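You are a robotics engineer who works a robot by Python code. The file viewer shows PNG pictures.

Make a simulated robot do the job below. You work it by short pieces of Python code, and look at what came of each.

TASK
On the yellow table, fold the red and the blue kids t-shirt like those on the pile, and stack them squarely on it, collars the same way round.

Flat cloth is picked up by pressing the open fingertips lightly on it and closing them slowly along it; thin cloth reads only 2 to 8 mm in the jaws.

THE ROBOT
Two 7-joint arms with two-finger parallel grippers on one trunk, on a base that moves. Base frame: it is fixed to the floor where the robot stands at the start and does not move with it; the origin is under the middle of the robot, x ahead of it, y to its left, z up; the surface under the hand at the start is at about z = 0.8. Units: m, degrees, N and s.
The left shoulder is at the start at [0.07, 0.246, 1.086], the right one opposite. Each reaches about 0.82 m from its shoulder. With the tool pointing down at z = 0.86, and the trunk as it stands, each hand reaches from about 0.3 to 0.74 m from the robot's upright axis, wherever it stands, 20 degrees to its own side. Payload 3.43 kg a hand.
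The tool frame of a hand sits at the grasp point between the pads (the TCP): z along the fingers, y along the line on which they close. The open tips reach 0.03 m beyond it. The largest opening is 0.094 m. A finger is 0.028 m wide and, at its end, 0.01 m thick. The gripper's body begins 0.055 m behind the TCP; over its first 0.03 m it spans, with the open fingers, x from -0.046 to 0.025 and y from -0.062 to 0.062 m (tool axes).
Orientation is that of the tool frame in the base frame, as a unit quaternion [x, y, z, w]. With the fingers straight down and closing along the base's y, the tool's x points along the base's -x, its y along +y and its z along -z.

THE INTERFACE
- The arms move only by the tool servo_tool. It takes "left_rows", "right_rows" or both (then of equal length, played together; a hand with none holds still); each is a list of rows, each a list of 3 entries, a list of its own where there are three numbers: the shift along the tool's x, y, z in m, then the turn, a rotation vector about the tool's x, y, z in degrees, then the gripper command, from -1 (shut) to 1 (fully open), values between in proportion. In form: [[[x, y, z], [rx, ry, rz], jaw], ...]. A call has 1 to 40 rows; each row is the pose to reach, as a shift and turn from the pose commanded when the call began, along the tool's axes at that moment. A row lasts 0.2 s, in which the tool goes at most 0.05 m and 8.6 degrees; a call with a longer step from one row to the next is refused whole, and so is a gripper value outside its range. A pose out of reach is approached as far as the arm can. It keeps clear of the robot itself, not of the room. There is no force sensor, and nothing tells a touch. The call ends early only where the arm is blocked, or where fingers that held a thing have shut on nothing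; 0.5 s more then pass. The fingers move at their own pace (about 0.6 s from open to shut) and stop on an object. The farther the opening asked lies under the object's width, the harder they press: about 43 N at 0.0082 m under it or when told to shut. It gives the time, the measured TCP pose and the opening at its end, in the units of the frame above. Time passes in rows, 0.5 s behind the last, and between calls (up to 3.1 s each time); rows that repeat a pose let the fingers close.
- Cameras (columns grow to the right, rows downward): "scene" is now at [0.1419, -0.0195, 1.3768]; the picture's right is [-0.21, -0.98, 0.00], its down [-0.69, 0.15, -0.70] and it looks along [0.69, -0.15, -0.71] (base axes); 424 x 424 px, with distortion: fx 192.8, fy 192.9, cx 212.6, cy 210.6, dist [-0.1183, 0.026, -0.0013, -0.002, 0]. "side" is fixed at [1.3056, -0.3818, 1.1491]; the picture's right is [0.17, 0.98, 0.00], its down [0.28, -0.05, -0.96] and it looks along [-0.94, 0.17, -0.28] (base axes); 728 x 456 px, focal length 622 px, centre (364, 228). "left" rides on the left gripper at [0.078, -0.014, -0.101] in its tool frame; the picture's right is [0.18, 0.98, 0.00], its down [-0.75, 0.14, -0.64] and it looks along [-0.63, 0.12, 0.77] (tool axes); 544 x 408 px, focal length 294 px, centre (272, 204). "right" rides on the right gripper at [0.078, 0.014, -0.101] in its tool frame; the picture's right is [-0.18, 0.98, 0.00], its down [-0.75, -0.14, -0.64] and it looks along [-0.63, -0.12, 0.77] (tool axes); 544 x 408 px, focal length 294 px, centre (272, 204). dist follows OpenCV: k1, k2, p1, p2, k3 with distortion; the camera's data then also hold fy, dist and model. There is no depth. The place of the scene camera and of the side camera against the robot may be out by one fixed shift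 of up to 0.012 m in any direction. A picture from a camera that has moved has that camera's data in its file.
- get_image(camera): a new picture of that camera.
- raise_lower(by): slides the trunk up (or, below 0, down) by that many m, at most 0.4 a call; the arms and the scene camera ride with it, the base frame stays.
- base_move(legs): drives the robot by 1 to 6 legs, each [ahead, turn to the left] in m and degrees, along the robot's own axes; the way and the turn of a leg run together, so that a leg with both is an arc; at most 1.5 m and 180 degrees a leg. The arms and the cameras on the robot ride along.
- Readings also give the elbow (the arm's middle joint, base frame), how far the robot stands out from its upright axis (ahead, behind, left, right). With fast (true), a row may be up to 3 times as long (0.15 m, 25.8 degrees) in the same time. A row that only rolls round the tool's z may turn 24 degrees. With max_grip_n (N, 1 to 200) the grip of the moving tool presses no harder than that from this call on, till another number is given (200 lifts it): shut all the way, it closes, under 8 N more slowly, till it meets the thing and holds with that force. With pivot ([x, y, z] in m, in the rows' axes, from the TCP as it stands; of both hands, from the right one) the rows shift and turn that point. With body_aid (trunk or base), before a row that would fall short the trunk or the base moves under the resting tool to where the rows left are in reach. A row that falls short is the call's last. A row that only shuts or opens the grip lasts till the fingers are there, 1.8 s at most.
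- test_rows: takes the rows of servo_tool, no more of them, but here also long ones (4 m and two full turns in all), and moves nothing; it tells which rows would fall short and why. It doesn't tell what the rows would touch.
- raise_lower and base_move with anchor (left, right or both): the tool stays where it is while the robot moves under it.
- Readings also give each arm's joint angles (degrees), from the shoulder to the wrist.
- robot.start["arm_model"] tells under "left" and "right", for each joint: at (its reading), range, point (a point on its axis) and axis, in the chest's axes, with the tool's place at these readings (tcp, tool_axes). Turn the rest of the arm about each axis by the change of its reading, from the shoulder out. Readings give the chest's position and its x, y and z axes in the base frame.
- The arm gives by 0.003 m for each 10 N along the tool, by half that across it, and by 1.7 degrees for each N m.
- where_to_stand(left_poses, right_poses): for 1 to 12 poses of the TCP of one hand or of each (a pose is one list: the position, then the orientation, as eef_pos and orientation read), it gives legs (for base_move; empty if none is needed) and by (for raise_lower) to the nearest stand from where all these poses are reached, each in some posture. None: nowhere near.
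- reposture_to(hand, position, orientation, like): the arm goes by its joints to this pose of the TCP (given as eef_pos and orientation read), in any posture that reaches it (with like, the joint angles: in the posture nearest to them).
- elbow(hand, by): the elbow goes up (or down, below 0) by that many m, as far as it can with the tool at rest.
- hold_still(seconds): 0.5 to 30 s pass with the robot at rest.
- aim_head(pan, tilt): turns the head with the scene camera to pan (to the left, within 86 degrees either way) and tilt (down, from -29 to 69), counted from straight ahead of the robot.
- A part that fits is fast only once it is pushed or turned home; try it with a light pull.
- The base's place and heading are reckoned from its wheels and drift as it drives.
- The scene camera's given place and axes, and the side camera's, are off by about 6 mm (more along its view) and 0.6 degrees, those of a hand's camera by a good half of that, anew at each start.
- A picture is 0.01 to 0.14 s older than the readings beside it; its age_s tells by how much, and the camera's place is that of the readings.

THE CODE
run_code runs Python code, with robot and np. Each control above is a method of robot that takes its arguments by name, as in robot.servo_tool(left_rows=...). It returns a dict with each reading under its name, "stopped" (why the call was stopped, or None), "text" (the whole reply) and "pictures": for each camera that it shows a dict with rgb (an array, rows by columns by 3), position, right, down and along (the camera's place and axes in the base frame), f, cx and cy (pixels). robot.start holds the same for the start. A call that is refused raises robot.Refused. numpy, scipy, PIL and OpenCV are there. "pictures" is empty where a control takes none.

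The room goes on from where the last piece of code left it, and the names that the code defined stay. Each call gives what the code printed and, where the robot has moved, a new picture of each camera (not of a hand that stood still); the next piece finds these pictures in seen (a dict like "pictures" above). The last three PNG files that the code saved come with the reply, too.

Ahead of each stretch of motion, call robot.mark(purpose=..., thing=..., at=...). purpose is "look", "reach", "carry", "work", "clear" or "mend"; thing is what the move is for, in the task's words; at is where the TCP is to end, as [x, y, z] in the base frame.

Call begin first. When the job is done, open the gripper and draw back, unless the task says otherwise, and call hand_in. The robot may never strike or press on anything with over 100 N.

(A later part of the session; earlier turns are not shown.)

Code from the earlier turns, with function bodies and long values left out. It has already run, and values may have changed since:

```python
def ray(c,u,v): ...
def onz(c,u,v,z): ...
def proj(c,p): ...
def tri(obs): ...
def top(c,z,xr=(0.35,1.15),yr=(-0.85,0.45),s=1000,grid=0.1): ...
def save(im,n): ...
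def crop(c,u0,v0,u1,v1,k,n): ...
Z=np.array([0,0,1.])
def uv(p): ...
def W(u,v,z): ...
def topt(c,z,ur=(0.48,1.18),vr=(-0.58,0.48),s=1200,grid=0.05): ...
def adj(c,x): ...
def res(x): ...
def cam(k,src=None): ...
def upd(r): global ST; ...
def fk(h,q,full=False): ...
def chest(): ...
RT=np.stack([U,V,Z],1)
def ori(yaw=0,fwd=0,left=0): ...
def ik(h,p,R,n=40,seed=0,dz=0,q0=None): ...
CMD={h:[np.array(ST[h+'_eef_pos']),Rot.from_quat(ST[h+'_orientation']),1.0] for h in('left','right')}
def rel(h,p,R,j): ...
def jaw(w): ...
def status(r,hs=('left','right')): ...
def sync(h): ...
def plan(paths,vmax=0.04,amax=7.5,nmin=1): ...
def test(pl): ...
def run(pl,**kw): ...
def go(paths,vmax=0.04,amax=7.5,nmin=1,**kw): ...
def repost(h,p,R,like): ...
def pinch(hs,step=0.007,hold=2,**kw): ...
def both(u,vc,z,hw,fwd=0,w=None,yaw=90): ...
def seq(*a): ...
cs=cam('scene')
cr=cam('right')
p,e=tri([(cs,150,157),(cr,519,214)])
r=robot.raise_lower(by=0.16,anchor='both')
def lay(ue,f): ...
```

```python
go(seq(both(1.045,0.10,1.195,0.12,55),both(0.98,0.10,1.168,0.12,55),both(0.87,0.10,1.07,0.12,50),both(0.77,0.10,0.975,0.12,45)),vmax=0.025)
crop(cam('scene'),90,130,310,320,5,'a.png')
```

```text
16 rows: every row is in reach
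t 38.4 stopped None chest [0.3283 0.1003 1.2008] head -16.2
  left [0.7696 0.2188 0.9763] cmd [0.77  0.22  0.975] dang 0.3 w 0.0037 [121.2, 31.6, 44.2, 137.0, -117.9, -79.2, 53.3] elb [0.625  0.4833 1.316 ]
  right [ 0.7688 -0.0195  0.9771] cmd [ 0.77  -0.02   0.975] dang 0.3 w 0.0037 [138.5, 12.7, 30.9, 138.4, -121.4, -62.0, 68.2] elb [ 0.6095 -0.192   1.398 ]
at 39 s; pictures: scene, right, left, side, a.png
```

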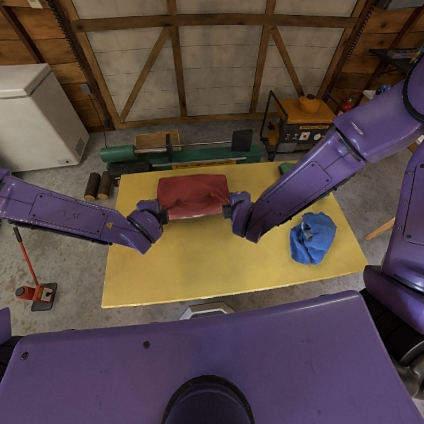

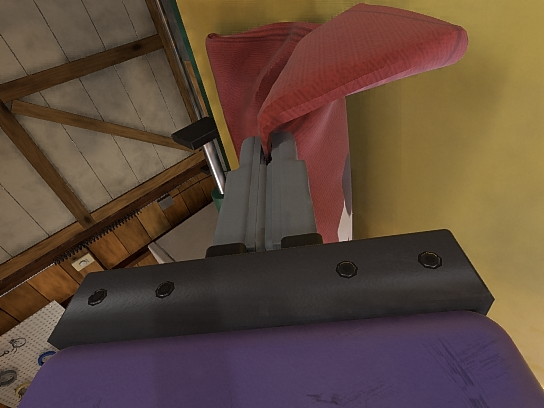

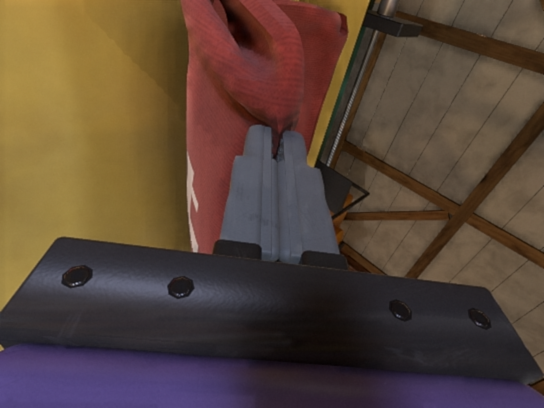

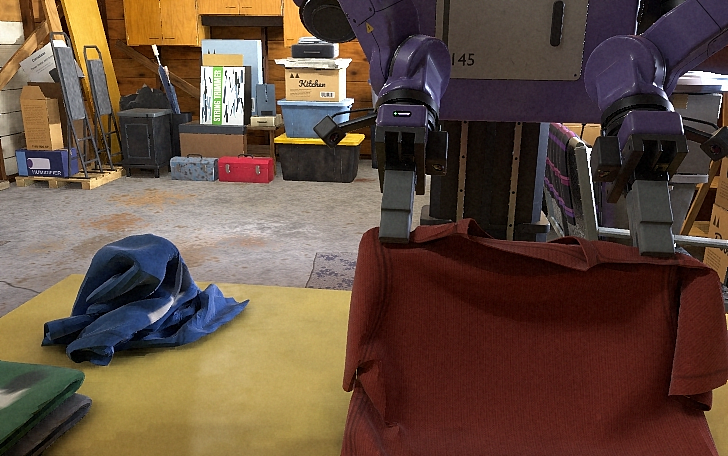

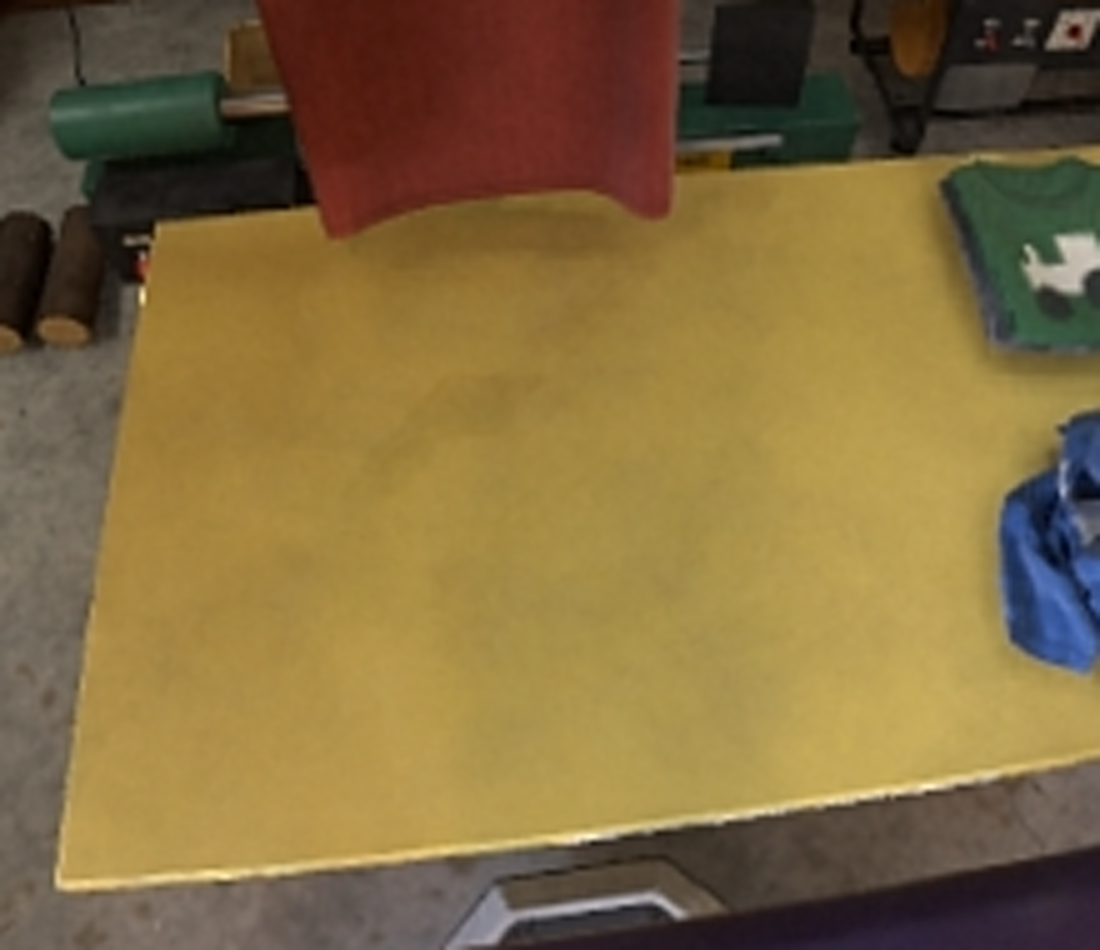

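```python
def snap(k): 
    return cam(k,robot.get_image(camera=k)['pictures'])
go(seq(both(0.70,0.10,0.91,0.12,45),both(0.63,0.10,0.848,0.12,45)),vmax=0.02)
save(topt(snap('scene'),0.807),'a.png')
```

```text
10 rows: every row is in reach
t 41.9 stopped None chest [0.3283 0.1002 1.2008] head -16.2
  left [0.6292 0.2178 0.8489] cmd [0.63  0.22  0.848] dang 0.3 w 0.0037 [91.1, 16.9, 34.8, 140.1, -128.4, -113.6, 92.0] elb [0.6772 0.4176 1.182 ]
  right [ 0.6286 -0.0195  0.8499] cmd [ 0.63  -0.02   0.848] dang 0.3 w 0.0037 [104.9, -6.1, 27.4, 140.9, -120.4, -103.4, 110.8] elb [ 0.6837 -0.0986  1.249 ]
at 42 s; pictures: scene, right, left, side, a.png
```

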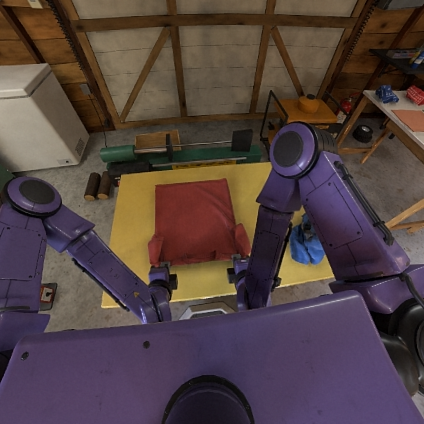

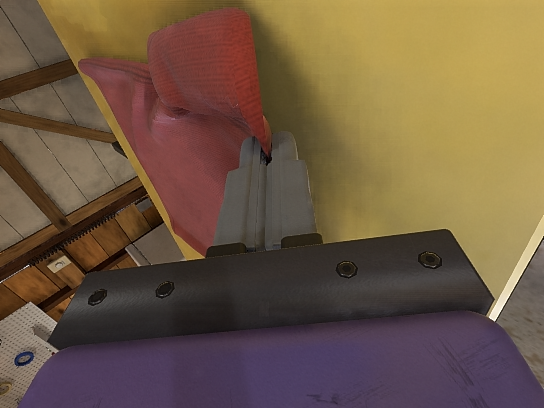

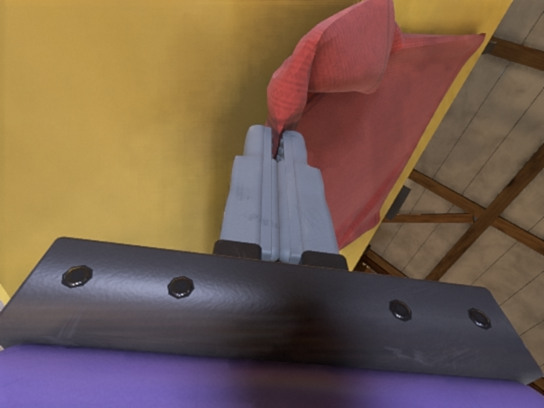

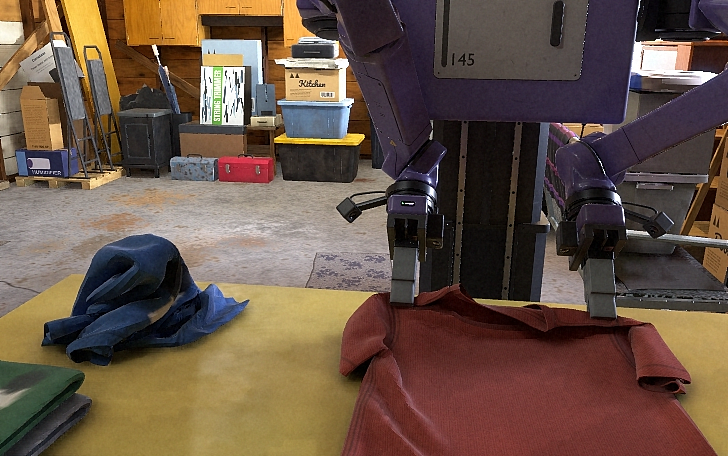

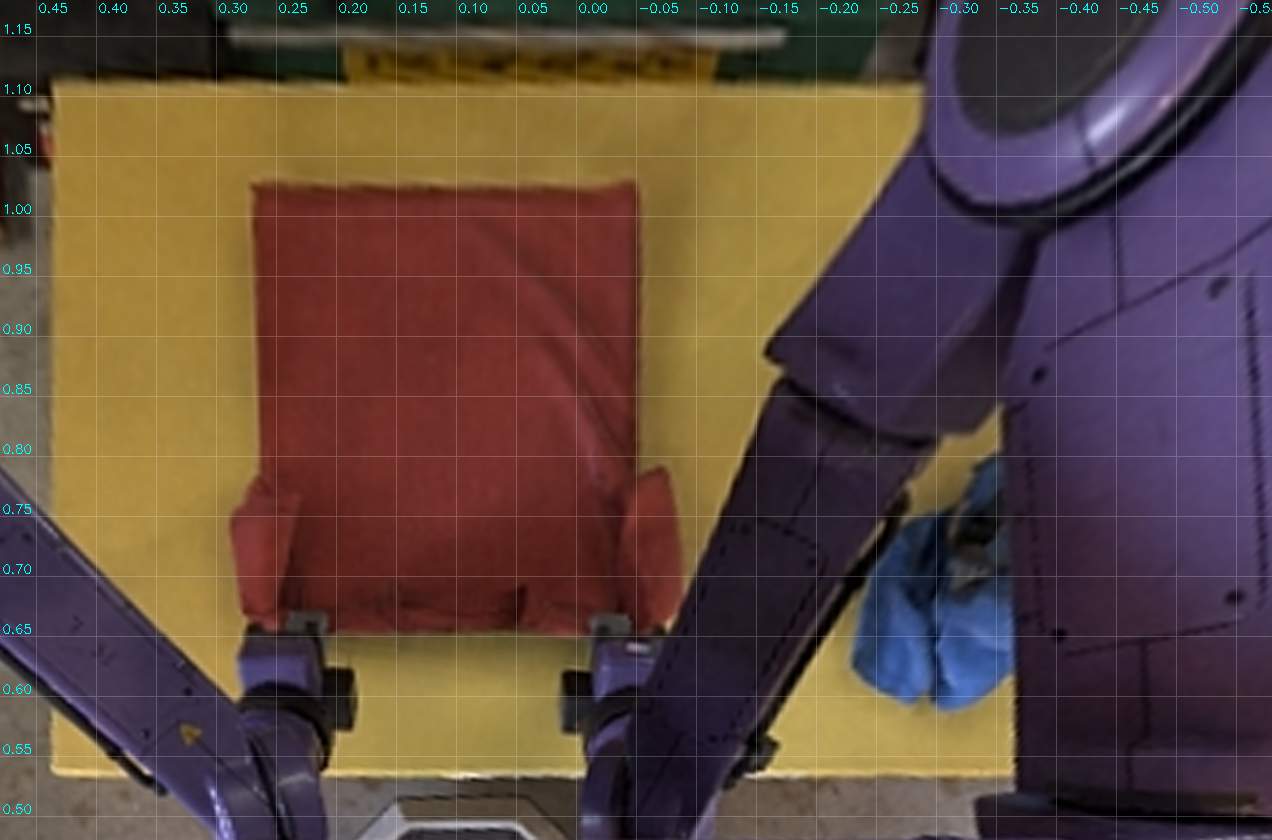

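```python
robot.mark(purpose="clear",thing="red kids t-shirt",at=list(W(0.66,0.10,0.96)))
pl=plan(seq(both(0.63,0.10,0.848,0.12,45,0.03),both(0.622,0.10,0.88,0.125,40,0.035),both(0.66,0.10,0.96,0.20,10,0.05)),vmax=0.03)
for h in pl: pl[h]=[(CMD[h][0],CMD[h][1],jaw(0.03))]+pl[h]
if test(pl): run(pl)
save(topt(snap('scene'),0.807),'a.png')
```

```text
7 rows: left hand would fall short: row 3, 4, 5, 6, 7 (row 3: the arm would meet the robot's body; short by 0.027 m and 4.0 degrees; the last pose is in reach with the trunk moved by 0.05 m; with body_aid the robot looks for a place from which the rows are in reach)
right hand would fall short: row 3, 4, 5, 6, 7 (row 3: joint 4 at its end (1 is at the shoulder); short by 0.031 m and 5.0 degrees; the last pose is in reach with the trunk moved by -0.2 m; with body_aid the robot looks for a place from which the rows are in reach)
at 42 s; pictures: scene, side, a.png
```

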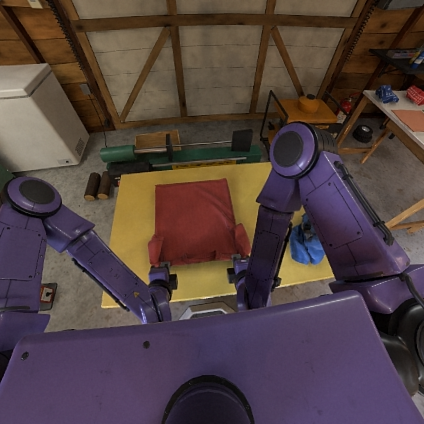

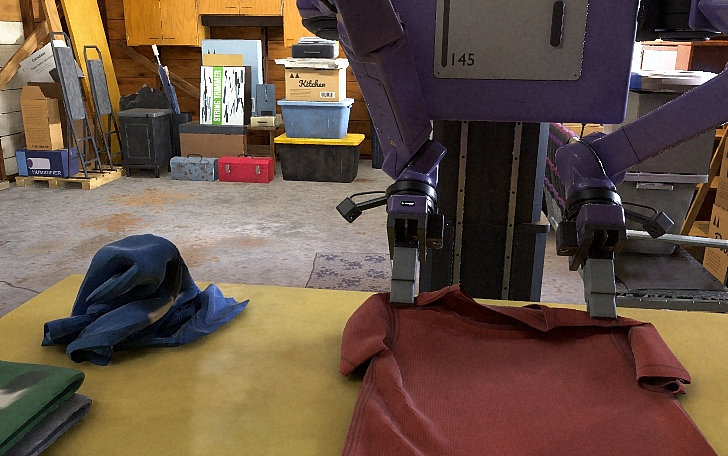

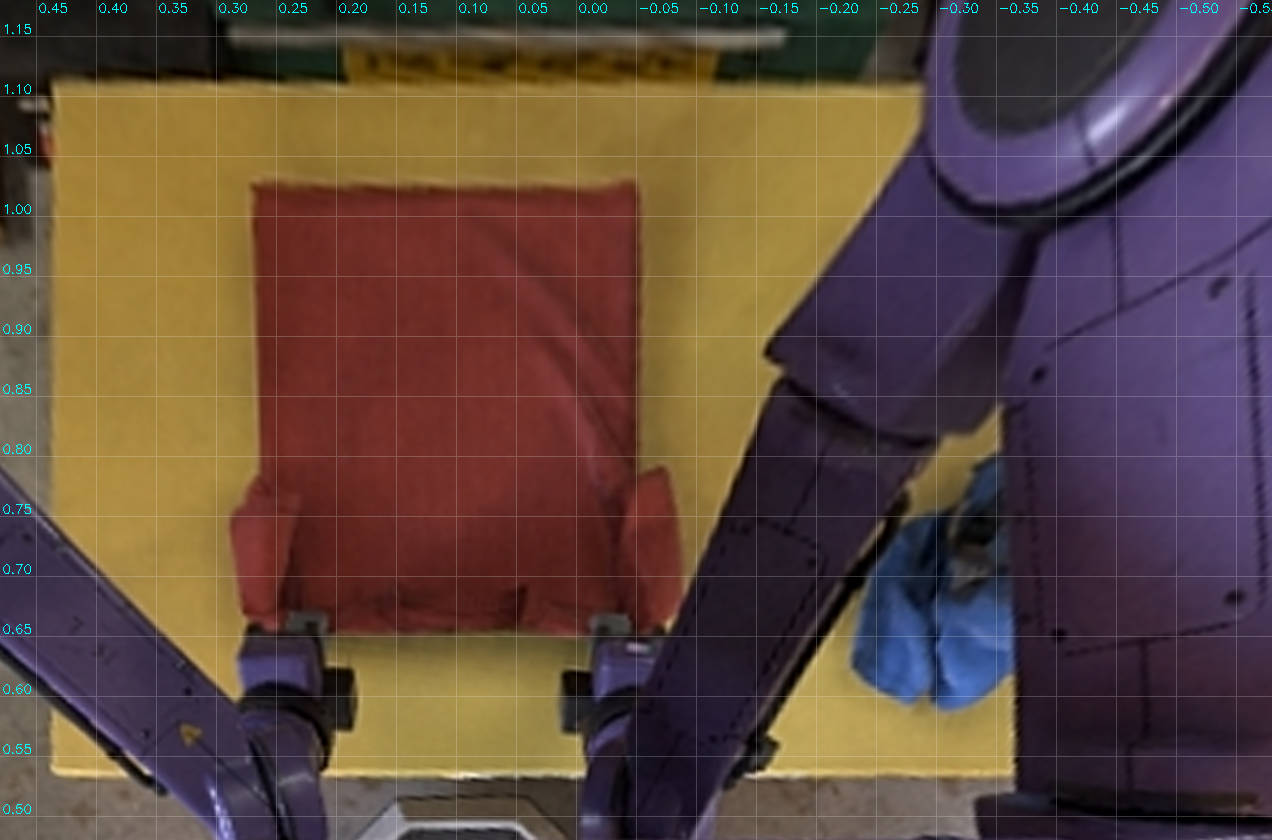

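```python
pl=plan(seq(both(0.632,0.10,0.85,0.12,43,0.03),both(0.638,0.10,0.88,0.125,26,0.035),both(0.68,0.10,0.94,0.19,0,0.05)),vmax=0.03)
for h in pl: pl[h]=[(CMD[h][0],CMD[h][1],jaw(0.03))]+[(a,b,max(c,jaw(0.03))) for a,b,c in pl[h]]
if test(pl): run(pl)
save(topt(snap('scene'),0.807),'a.png')
```

```text
8 rows: left hand would fall short: row 4, 5 (row 4: joint 4 at its end (1 is at the shoulder); short by 0.008 m and 3.0 degrees; another posture of the arm reaches the last pose; with body_aid the robot looks for a place from which the rows are in reach)
right hand would fall short: row 3, 4, 5, 6, 7, 8 (row 3: joint 4 at its end (1 is at the shoulder); short by 0.003 m and 1.0 degrees; another posture of the arm reaches the last pose; with body_aid the robot looks for a place from which the rows are in reach)
at 42 s; pictures: scene, side, a.png
```

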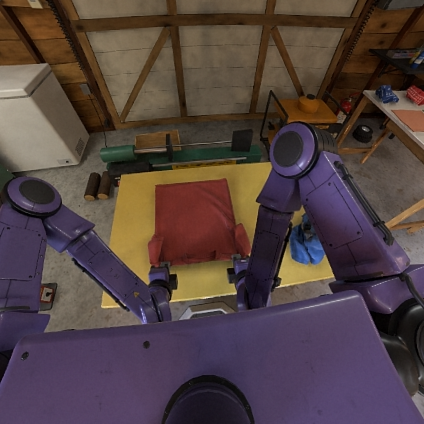

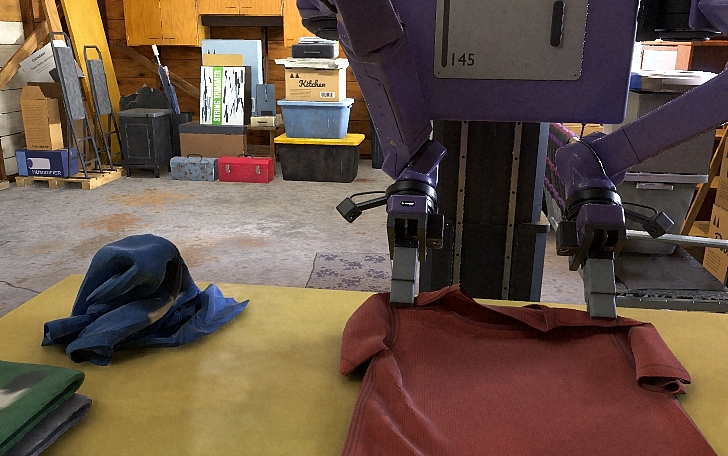

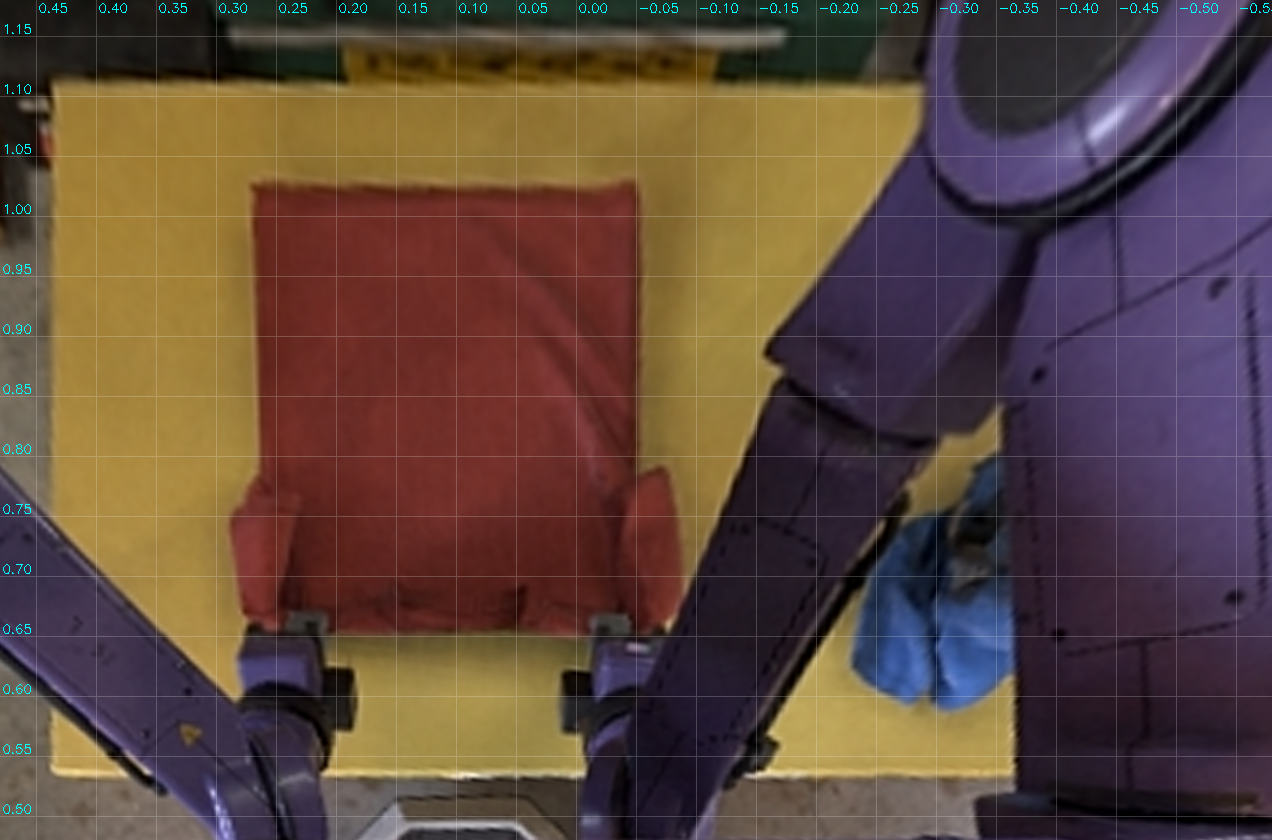

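```python
pl=plan(seq(both(0.636,0.10,0.853,0.12,38,0.03),both(0.645,0.10,0.872,0.12,14,0.035),both(0.68,0.10,0.925,0.13,0,0.045),both(0.71,0.10,0.95,0.17,0,0.05)),vmax=0.03)
for h in pl: pl[h]=[(CMD[h][0],CMD[h][1],jaw(0.03))]+[(a,b,max(c,jaw(0.03))) for a,b,c in pl[h]]
if test(pl): run(pl)
save(topt(snap('scene'),0.807),'a.png')
```

```text
10 rows: every row is in reach
t 45.5 stopped None chest [0.328  0.1005 1.2005] head -16.2
  left [0.709  0.2686 0.9513] cmd [0.71 0.27 0.95] dang 0.4 w 0.0496 [123.6, 44.1, 44.3, 128.0, -63.0, -70.4, 1.5] elb [0.5904 0.5355 1.306 ]
  right [ 0.7086 -0.0695  0.9524] cmd [ 0.71 -0.07  0.95] dang 0.3 w 0.0507 [140.2, 28.4, 26.4, 129.4, -54.1, -48.6, -11.1] elb [ 0.589  -0.2693  1.384 ]
at 45 s; pictures: scene, right, left, side, a.png
```

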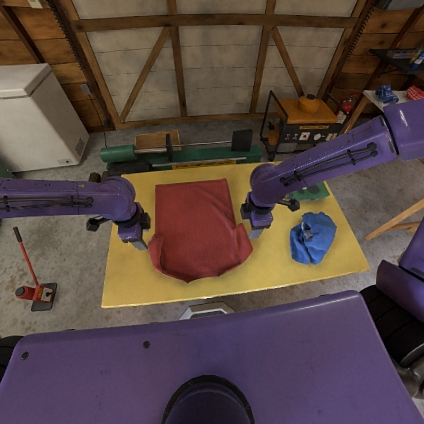

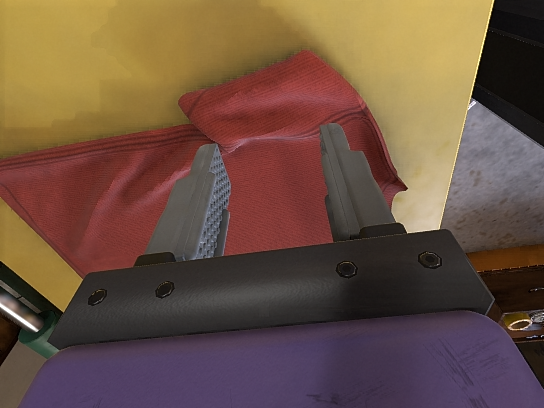

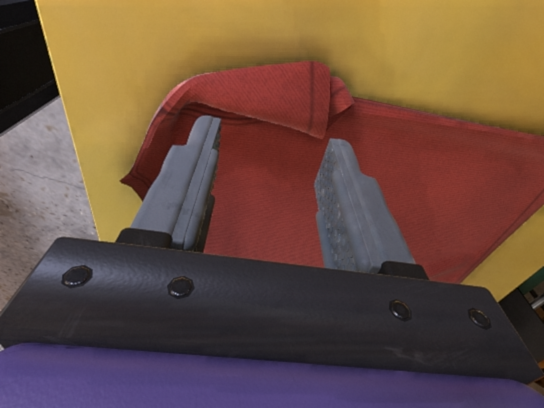

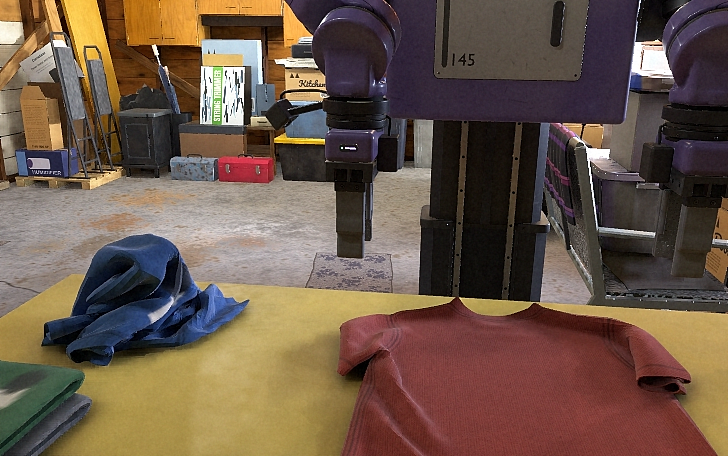

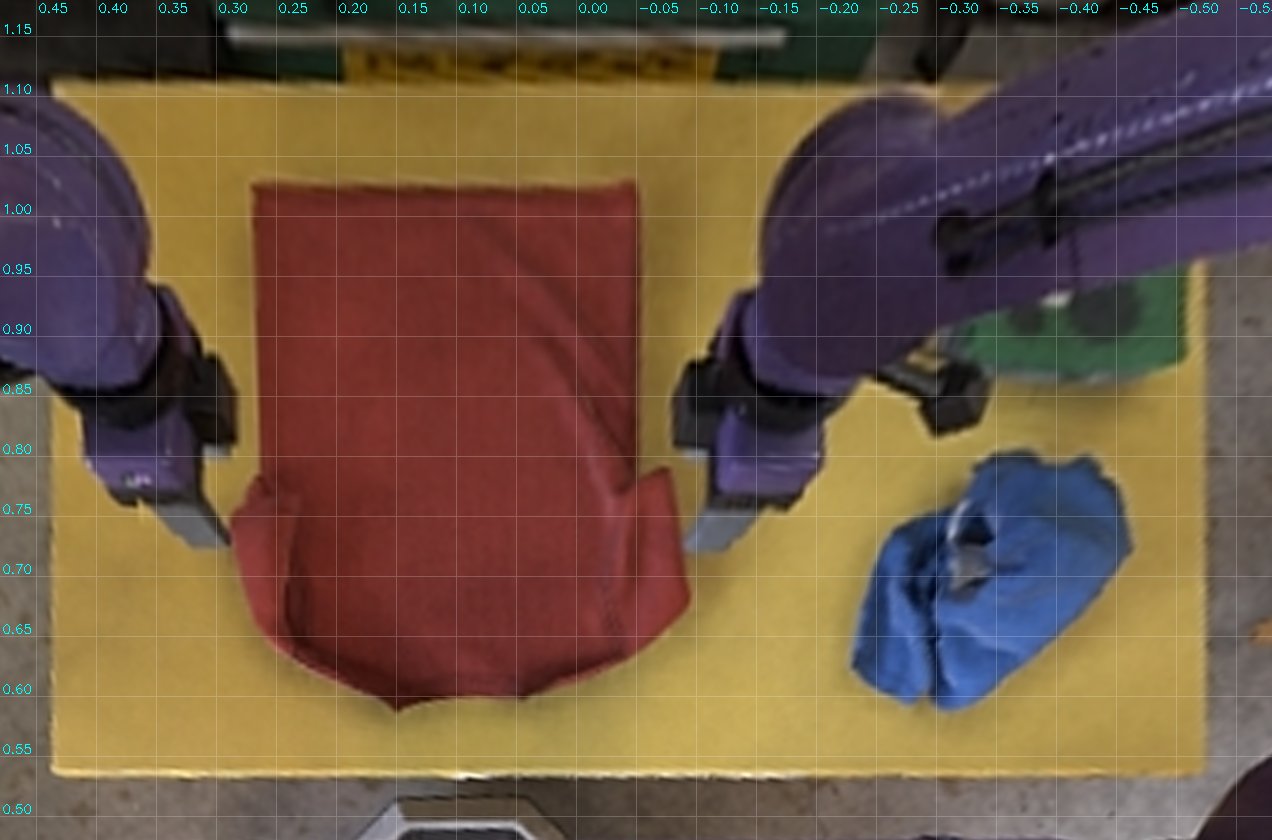

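```python
cl,cr,cd,cs=[snap(k) for k in('left','right','side','scene')]
save(np.hstack([topt(cl,0.815,(0.56,0.86),(0.12,0.36),2600),topt(cr,0.815,(0.56,0.86),(-0.14,0.10),2600)]),'a.png')
a=crop(cd,320,290,460,410,5,'b.png'); b=crop(cd,580,290,720,410,5,'b.png'); save(np.hstack([a,b]),'b.png')
a=crop(cl,110,30,390,200,4,'c.png'); b=crop(cr,140,30,420,200,4,'c.png'); save(np.vstack([a,b]),'c.png')
```

```text
at 45 s; pictures: a.png, b.png, c.png
```

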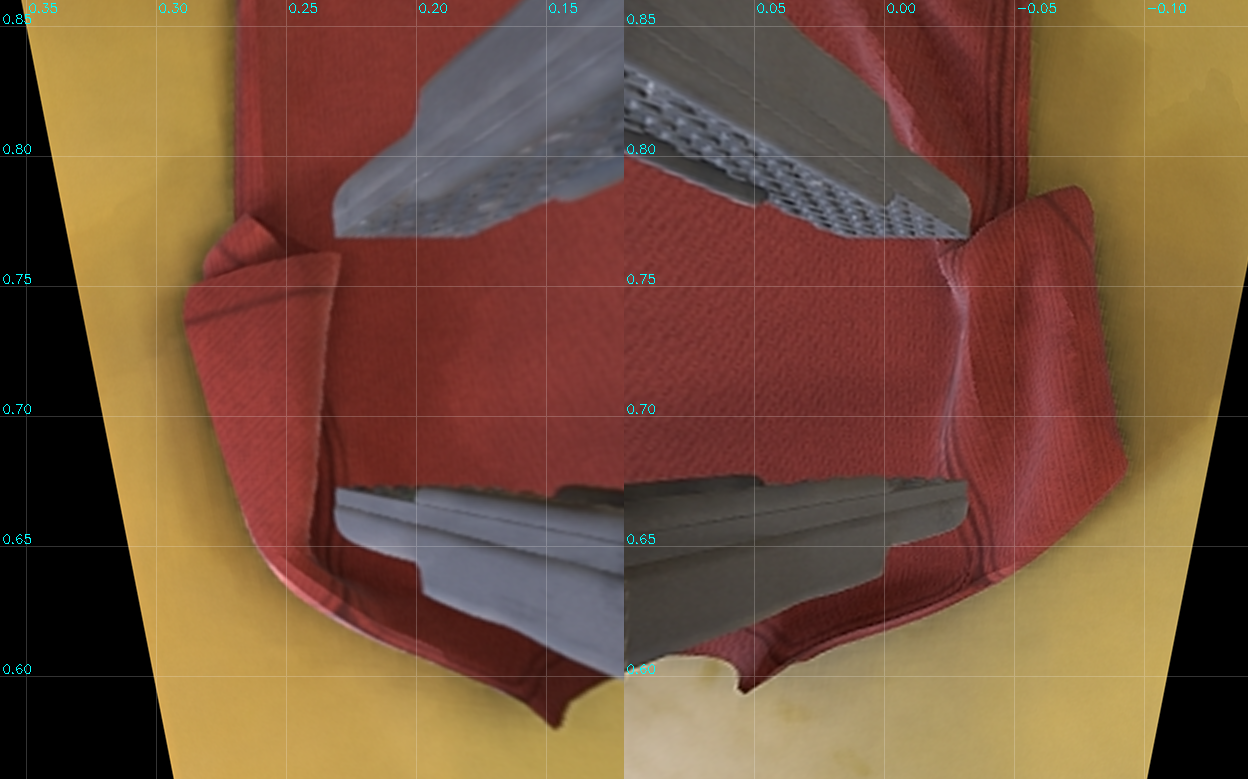

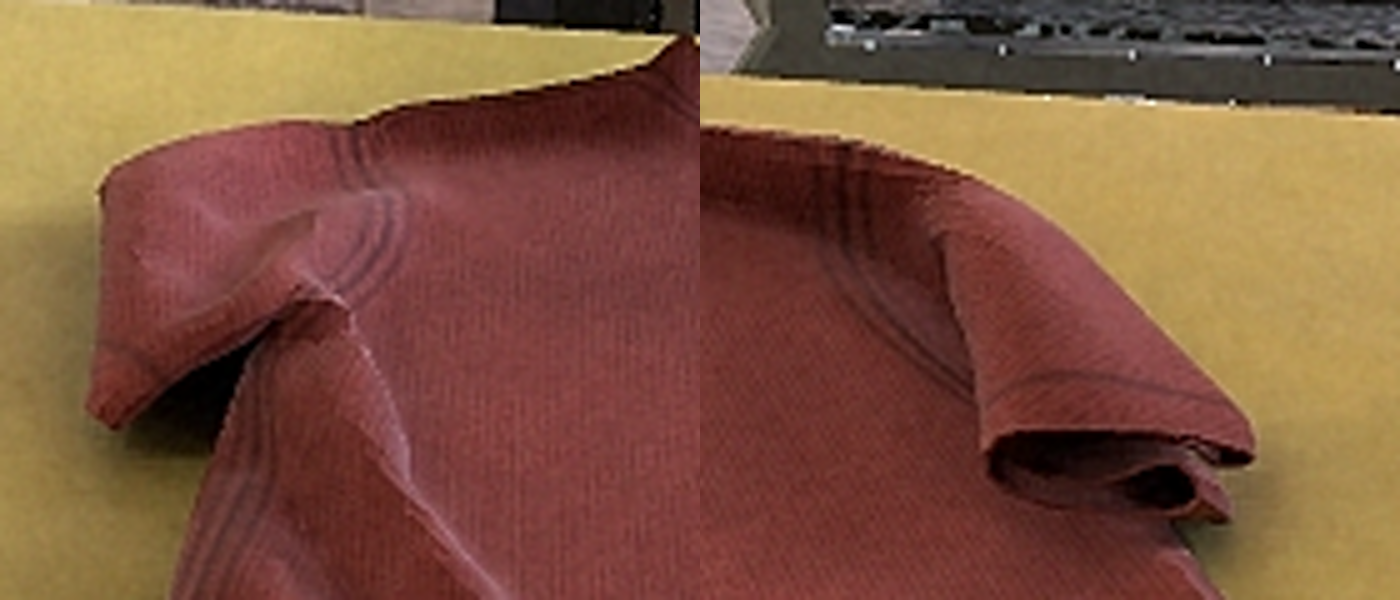

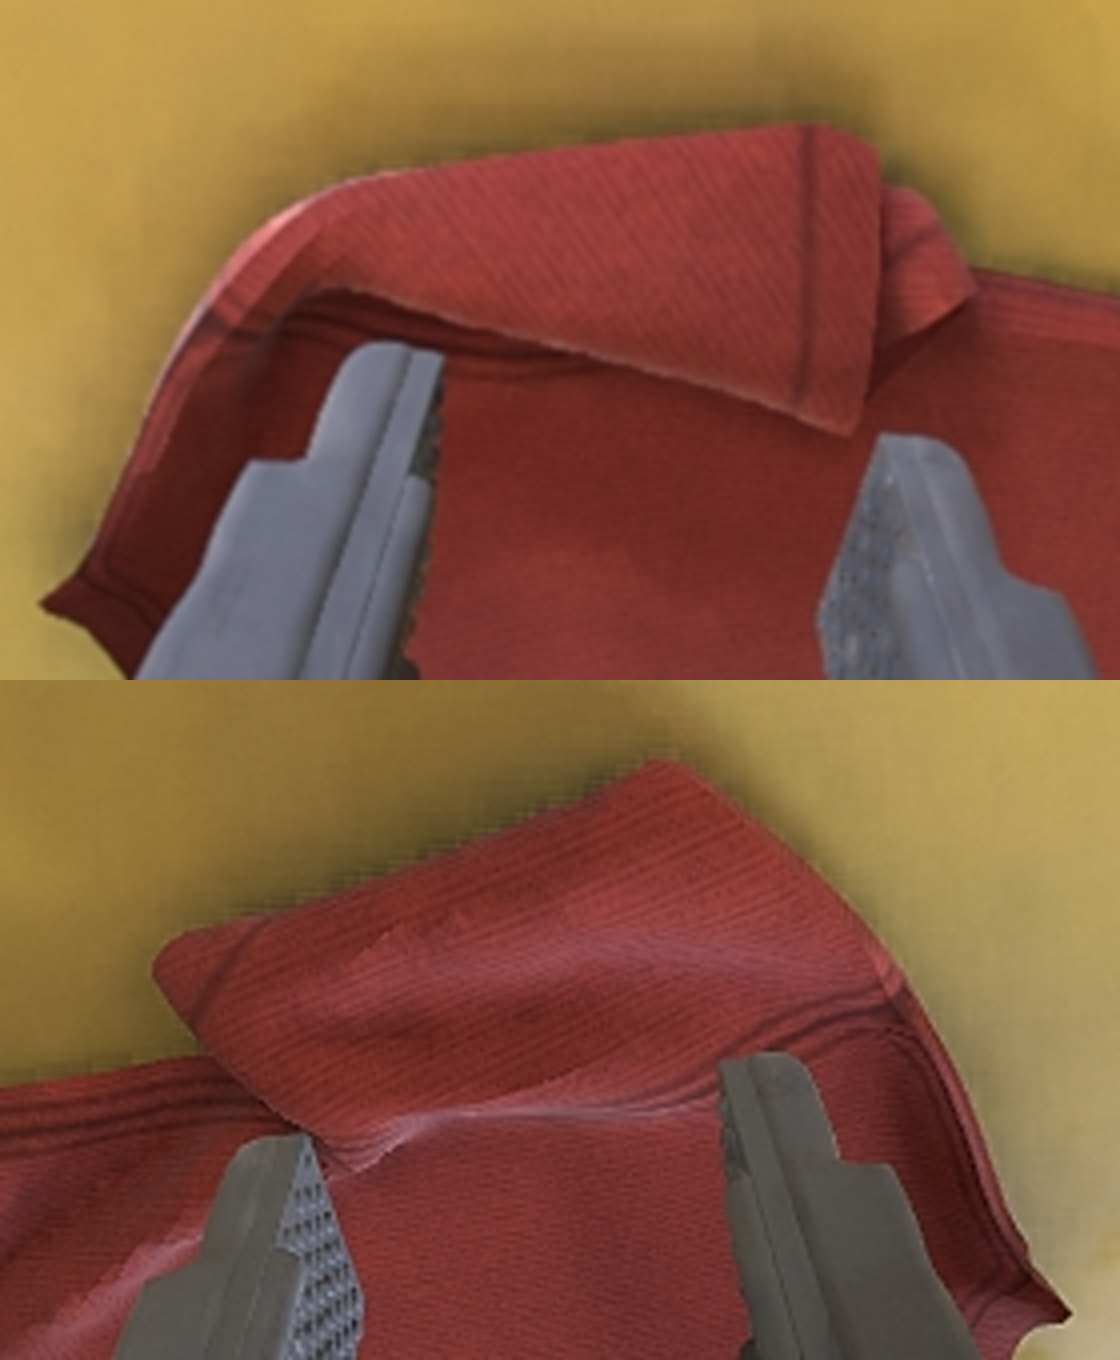

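```python
def T(*o):
    p,e=tri(o); return uv(p),e
print('L tip',T((cl,322.5,138.7),(cd,637,381)))
print('L fold',T((cl,328,66),(cd,690.5,381)))
print('L low',T((cl,354,103),(cd,686,394)))
print('L neck',T((cl,120,181),(cd,534,304)))
print('R neck',T((cr,408,189),(cd,457,297)))
print('R corner',T((cr,179,103),(cd,342,375)))
print('R fold',T((cr,305,50),(cd,340,327)))
print('R pit',T((cr,222,151),(cd,384,350)))
save(np.hstack([topt(cl,0.806,(0.84,1.08),(0.10,0.36),2400),topt(cr,0.806,(0.84,1.08),(-0.14,0.12),2400)]),'a.png')
save(topt(cd,0.806,(0.54,0.9),(-0.14,0.36),2400),'b.png')
```

```text
L tip (array([0.7622, 0.2282, 0.8159]), [0.0014, 0.0014])
L fold (array([0.7485, 0.2859, 0.8131]), [0.0018, 0.0018])
L low (array([0.7788, 0.2669, 0.8163]), [0.0016, 0.0016])
L neck (array([0.5813, 0.148 , 0.8174]), [0.0001, 0.0001])
R neck (array([0.5971, 0.0465, 0.8265]), [0.0009, 0.0009])
R corner (array([ 0.7885, -0.0731,  0.8126]), [0.0004, 0.0004])
R fold (array([ 0.6804, -0.093 ,  0.8139]), [0.0003, 0.0003])
R pit (array([ 0.7614, -0.0322,  0.8307]), [0.0006, 0.0006])
at 45 s; pictures: a.png, b.png
```

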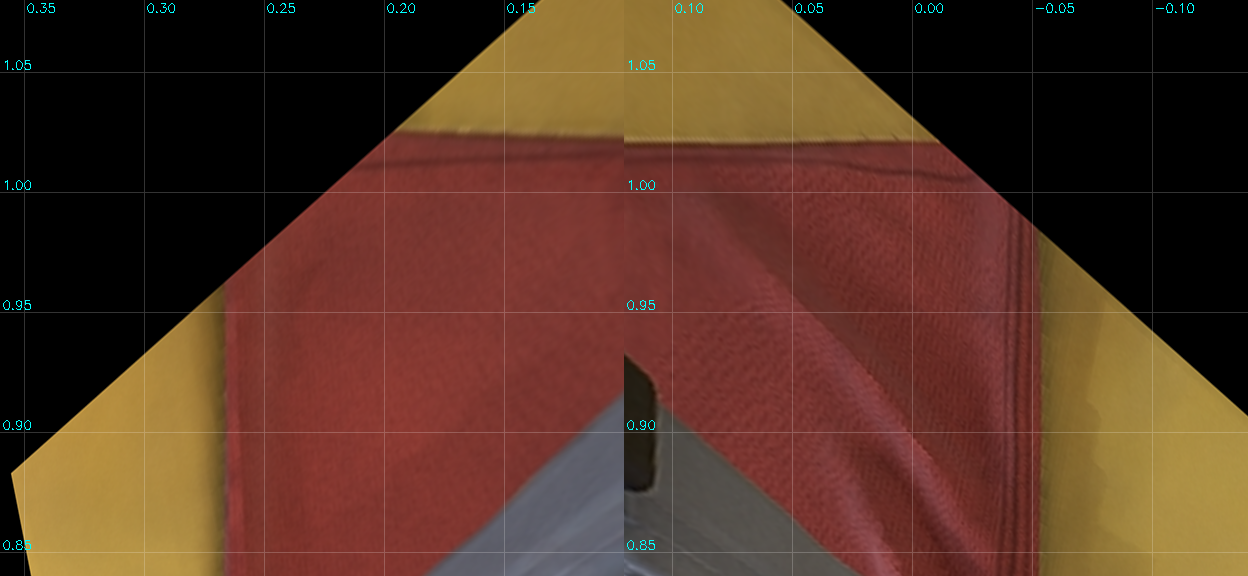

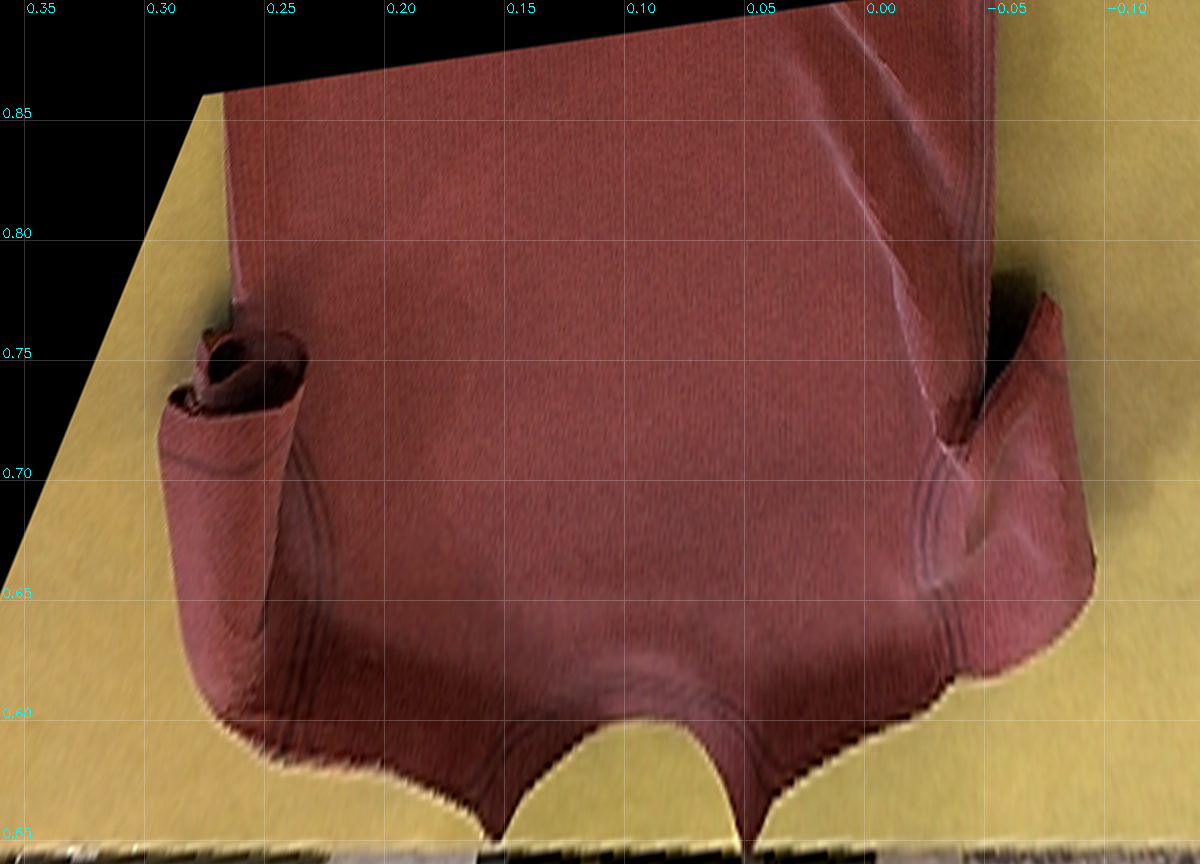

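```python
robot.mark(purpose="work",thing="red kids t-shirt, left sleeve",at=list(W(0.70,0.36,0.838)))
pl=plan({'left':[((0.722,0.205,0.87),ori(-90),0.02),((0.722,0.205,0.8375),),((0.716,0.28,0.8375),),((0.70,0.36,0.838),),((0.70,0.37,0.90),)],
         'right':[((0.78,-0.07,0.95),ori(70,5),0.05),((0.82,-0.065,0.95),ori(55,8)),((0.89,-0.055,0.945),ori(30,14)),((0.96,-0.045,0.94),ori(8,19)),((0.975,-0.04,0.93),ori(0,20))]},vmax=[0.035,0.018,0.018,0.02,0.03])
if test(pl): run(pl)
save(topt(snap('scene'),0.805),'a.png')
```

```text
16 rows: every row is in reach
t 49.3 stopped None chest [0.3287 0.1004 1.2004] head -16.2
  left [0.6985 0.3681 0.9005] cmd [0.7  0.37 0.9 ] dang 0.5 w 0.0207 [126.5, 61.8, 29.0, 129.6, -76.2, -68.5, -11.1] elb [0.528  0.5971 1.268 ]
  right [ 0.9743 -0.0406  0.9313] cmd [ 0.975 -0.04   0.93 ] dang 0.4 w 0.0507 [119.6, 1.6, 18.6, 76.7, -31.8, -34.7, 48.0] elb [ 0.6663 -0.1414  1.319 ]
at 49 s; pictures: scene, right, left, side, a.png
```

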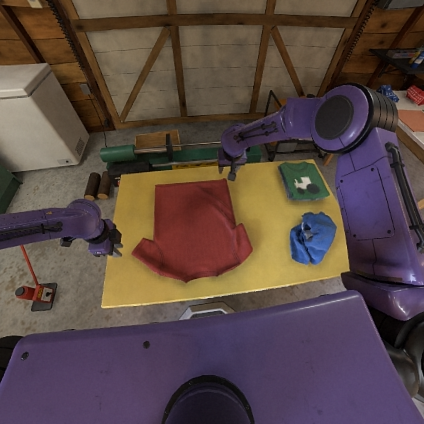

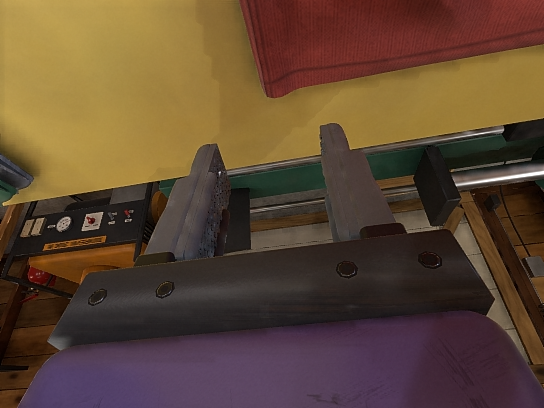

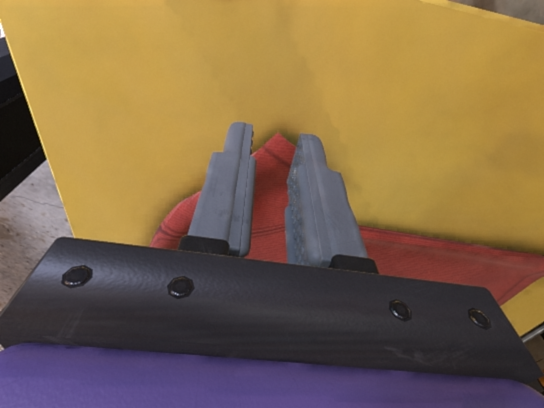

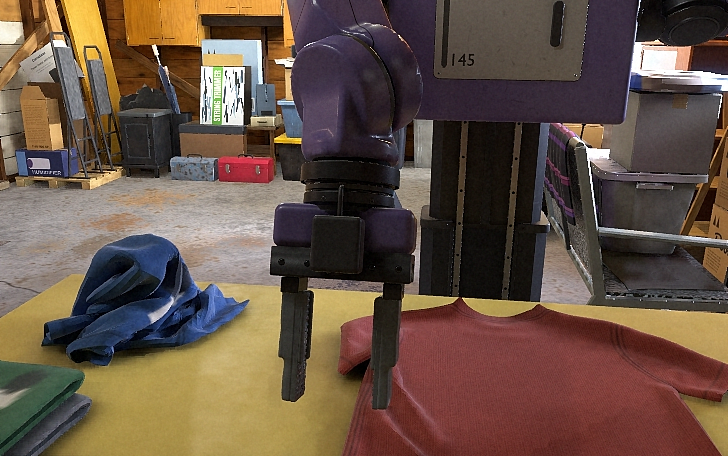

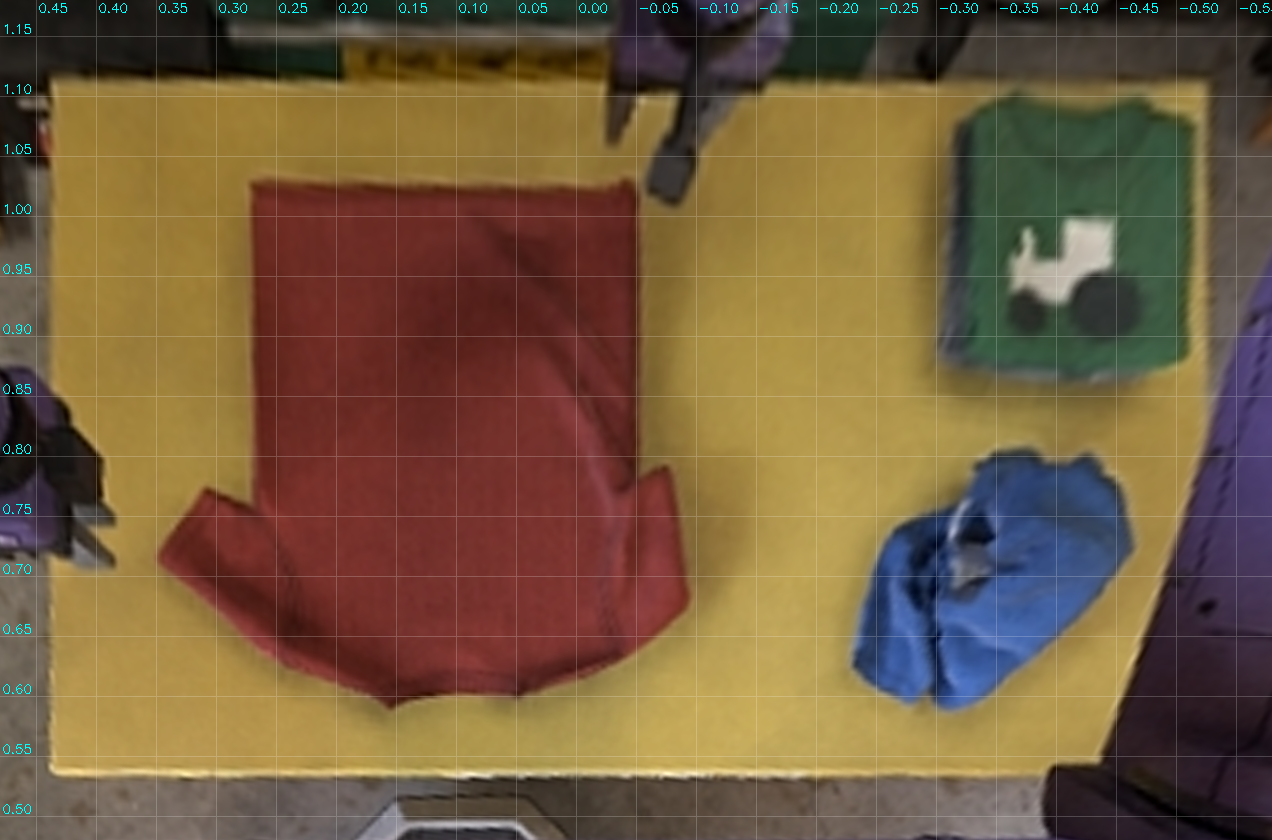

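```python
def tip(u,v,z,R,w=None,hx=0.011):
    "waypoint with the fingertip's middle over (u,v) and its lowest corner at z"
    m=R.as_matrix(); d=0.03*m[:,2]; p=W(u,v,z)-d+Z*abs(m[2,0])*hx
    return (tuple(p@RT),R,w)
cr=snap('right'); print(uv(onz(cr,268,98,0.804)),uv(onz(cr,250,40,0.804)))
appr={'left':[tip(0.70,0.15,0.90,ori(-45,8),0.035),tip(0.70,-0.06,0.87,ori(0,12),0.042),tip(0.70,-0.08,0.84,ori(0,12),0.042)],
      'right':[tip(0.99,-0.042,0.88,ori(0,16),0.04),tip(0.997,-0.046,0.85,ori(0,12),0.036),tip(0.998,-0.047,0.83,ori(0,12),0.036)]}
foldR={'left':[tip(0.70,-0.08,0.802,ori(0,12)),tip(0.70,-0.03,0.85,ori(0,12)),tip(0.70,0.02,0.875,ori(0,12,-8)),tip(0.70,0.07,0.85,ori(0,12,-18)),tip(0.70,0.098,0.818,ori(0,12,-22))],
       'right':[tip(0.998,-0.047,0.801,ori(0,12)),tip(0.998,-0.01,0.835,ori(0,15)),tip(0.998,0.026,0.852,ori(0,20,-6)),tip(0.998,0.06,0.837,ori(0,24,-12)),tip(0.998,0.08,0.816,ori(0,27,-15))]}
test(plan({h:appr[h]+foldR[h] for h in appr}))
```

```text
[ 1.0287 -0.0457  0.804 ] [ 0.9788 -0.0484  0.804 ]
20 rows: every row is in reach
at 49 s; pictures: scene, side
```

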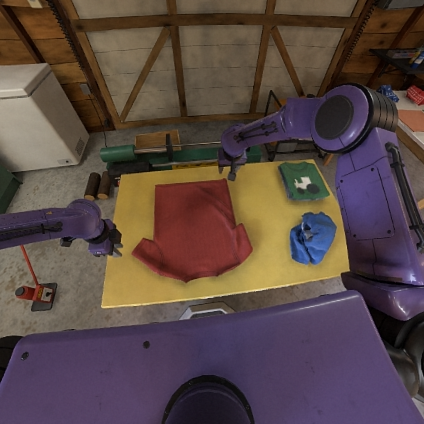

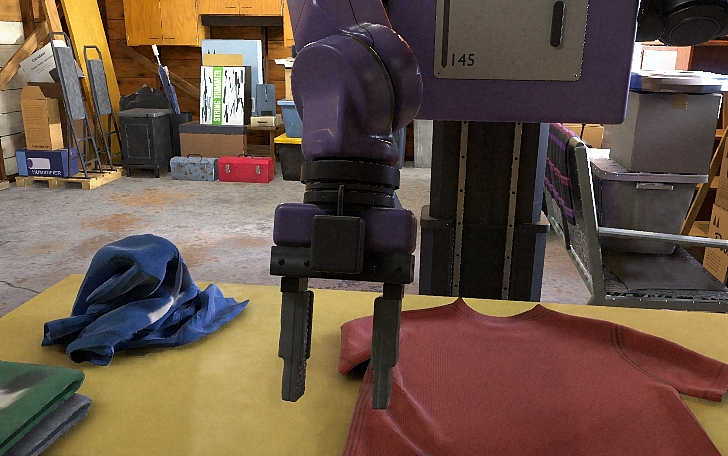

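```python
robot.mark(purpose="reach",thing="red kids t-shirt, right side",at=list(W(0.70,-0.08,0.832)))
go(appr,vmax=0.04)
cl,cr=snap('left'),snap('right')
save(np.hstack([topt(cl,0.81,(0.62,0.82),(-0.16,0.04),3000,0.02),topt(cr,0.805,(0.90,1.10),(-0.14,0.06),3000,0.02)]),'a.png')
```

```text
14 rows: every row is in reach
t 53.5 stopped None chest [0.3284 0.1006 1.1997] head -16.2
  left [ 0.6941 -0.082   0.873 ] cmd [ 0.6938 -0.08    0.8716] dang 0.3 w 0.0411 [75.7, -15.2, 77.9, 78.6, -84.5, -97.1, 127.6] elb [0.659 0.246 1.127]
  right [ 0.9908 -0.0479  0.863 ] cmd [ 0.9918 -0.047   0.8616] dang 0.4 w 0.0348 [102.6, 2.6, 23.3, 56.1, -25.4, -47.7, 41.3] elb [ 0.69   -0.1437  1.236 ]
Traceback (most recent call last):
  File "code27", line 5, in <module>
    save(np.hstack([topt(cl,0.81,(0.62,0.82),(-0.16,0.04),3000,0.02),topt(cr,0.805,(0.90,1.10),(-0.14,0.06),3000,0.02)]),'a.png')
         ~~~~~~~~~^^^^^^^^^^^^^^^^^^^^^^^^^^^^^^^^^^^^^^^^^^^^^^^^^^^^^^^^^^^^^^^^^^^^^^^^^^^^^^^^^^^^^^^^^^^^^^^^^^^^^^
ValueError: all the input array dimensions except for the concatenation axis must match exactly, but along dimension 0, the array at index 0 has size 599 and the array at index 1 has size 600
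at 54 s; pictures: scene, right, left, side
```

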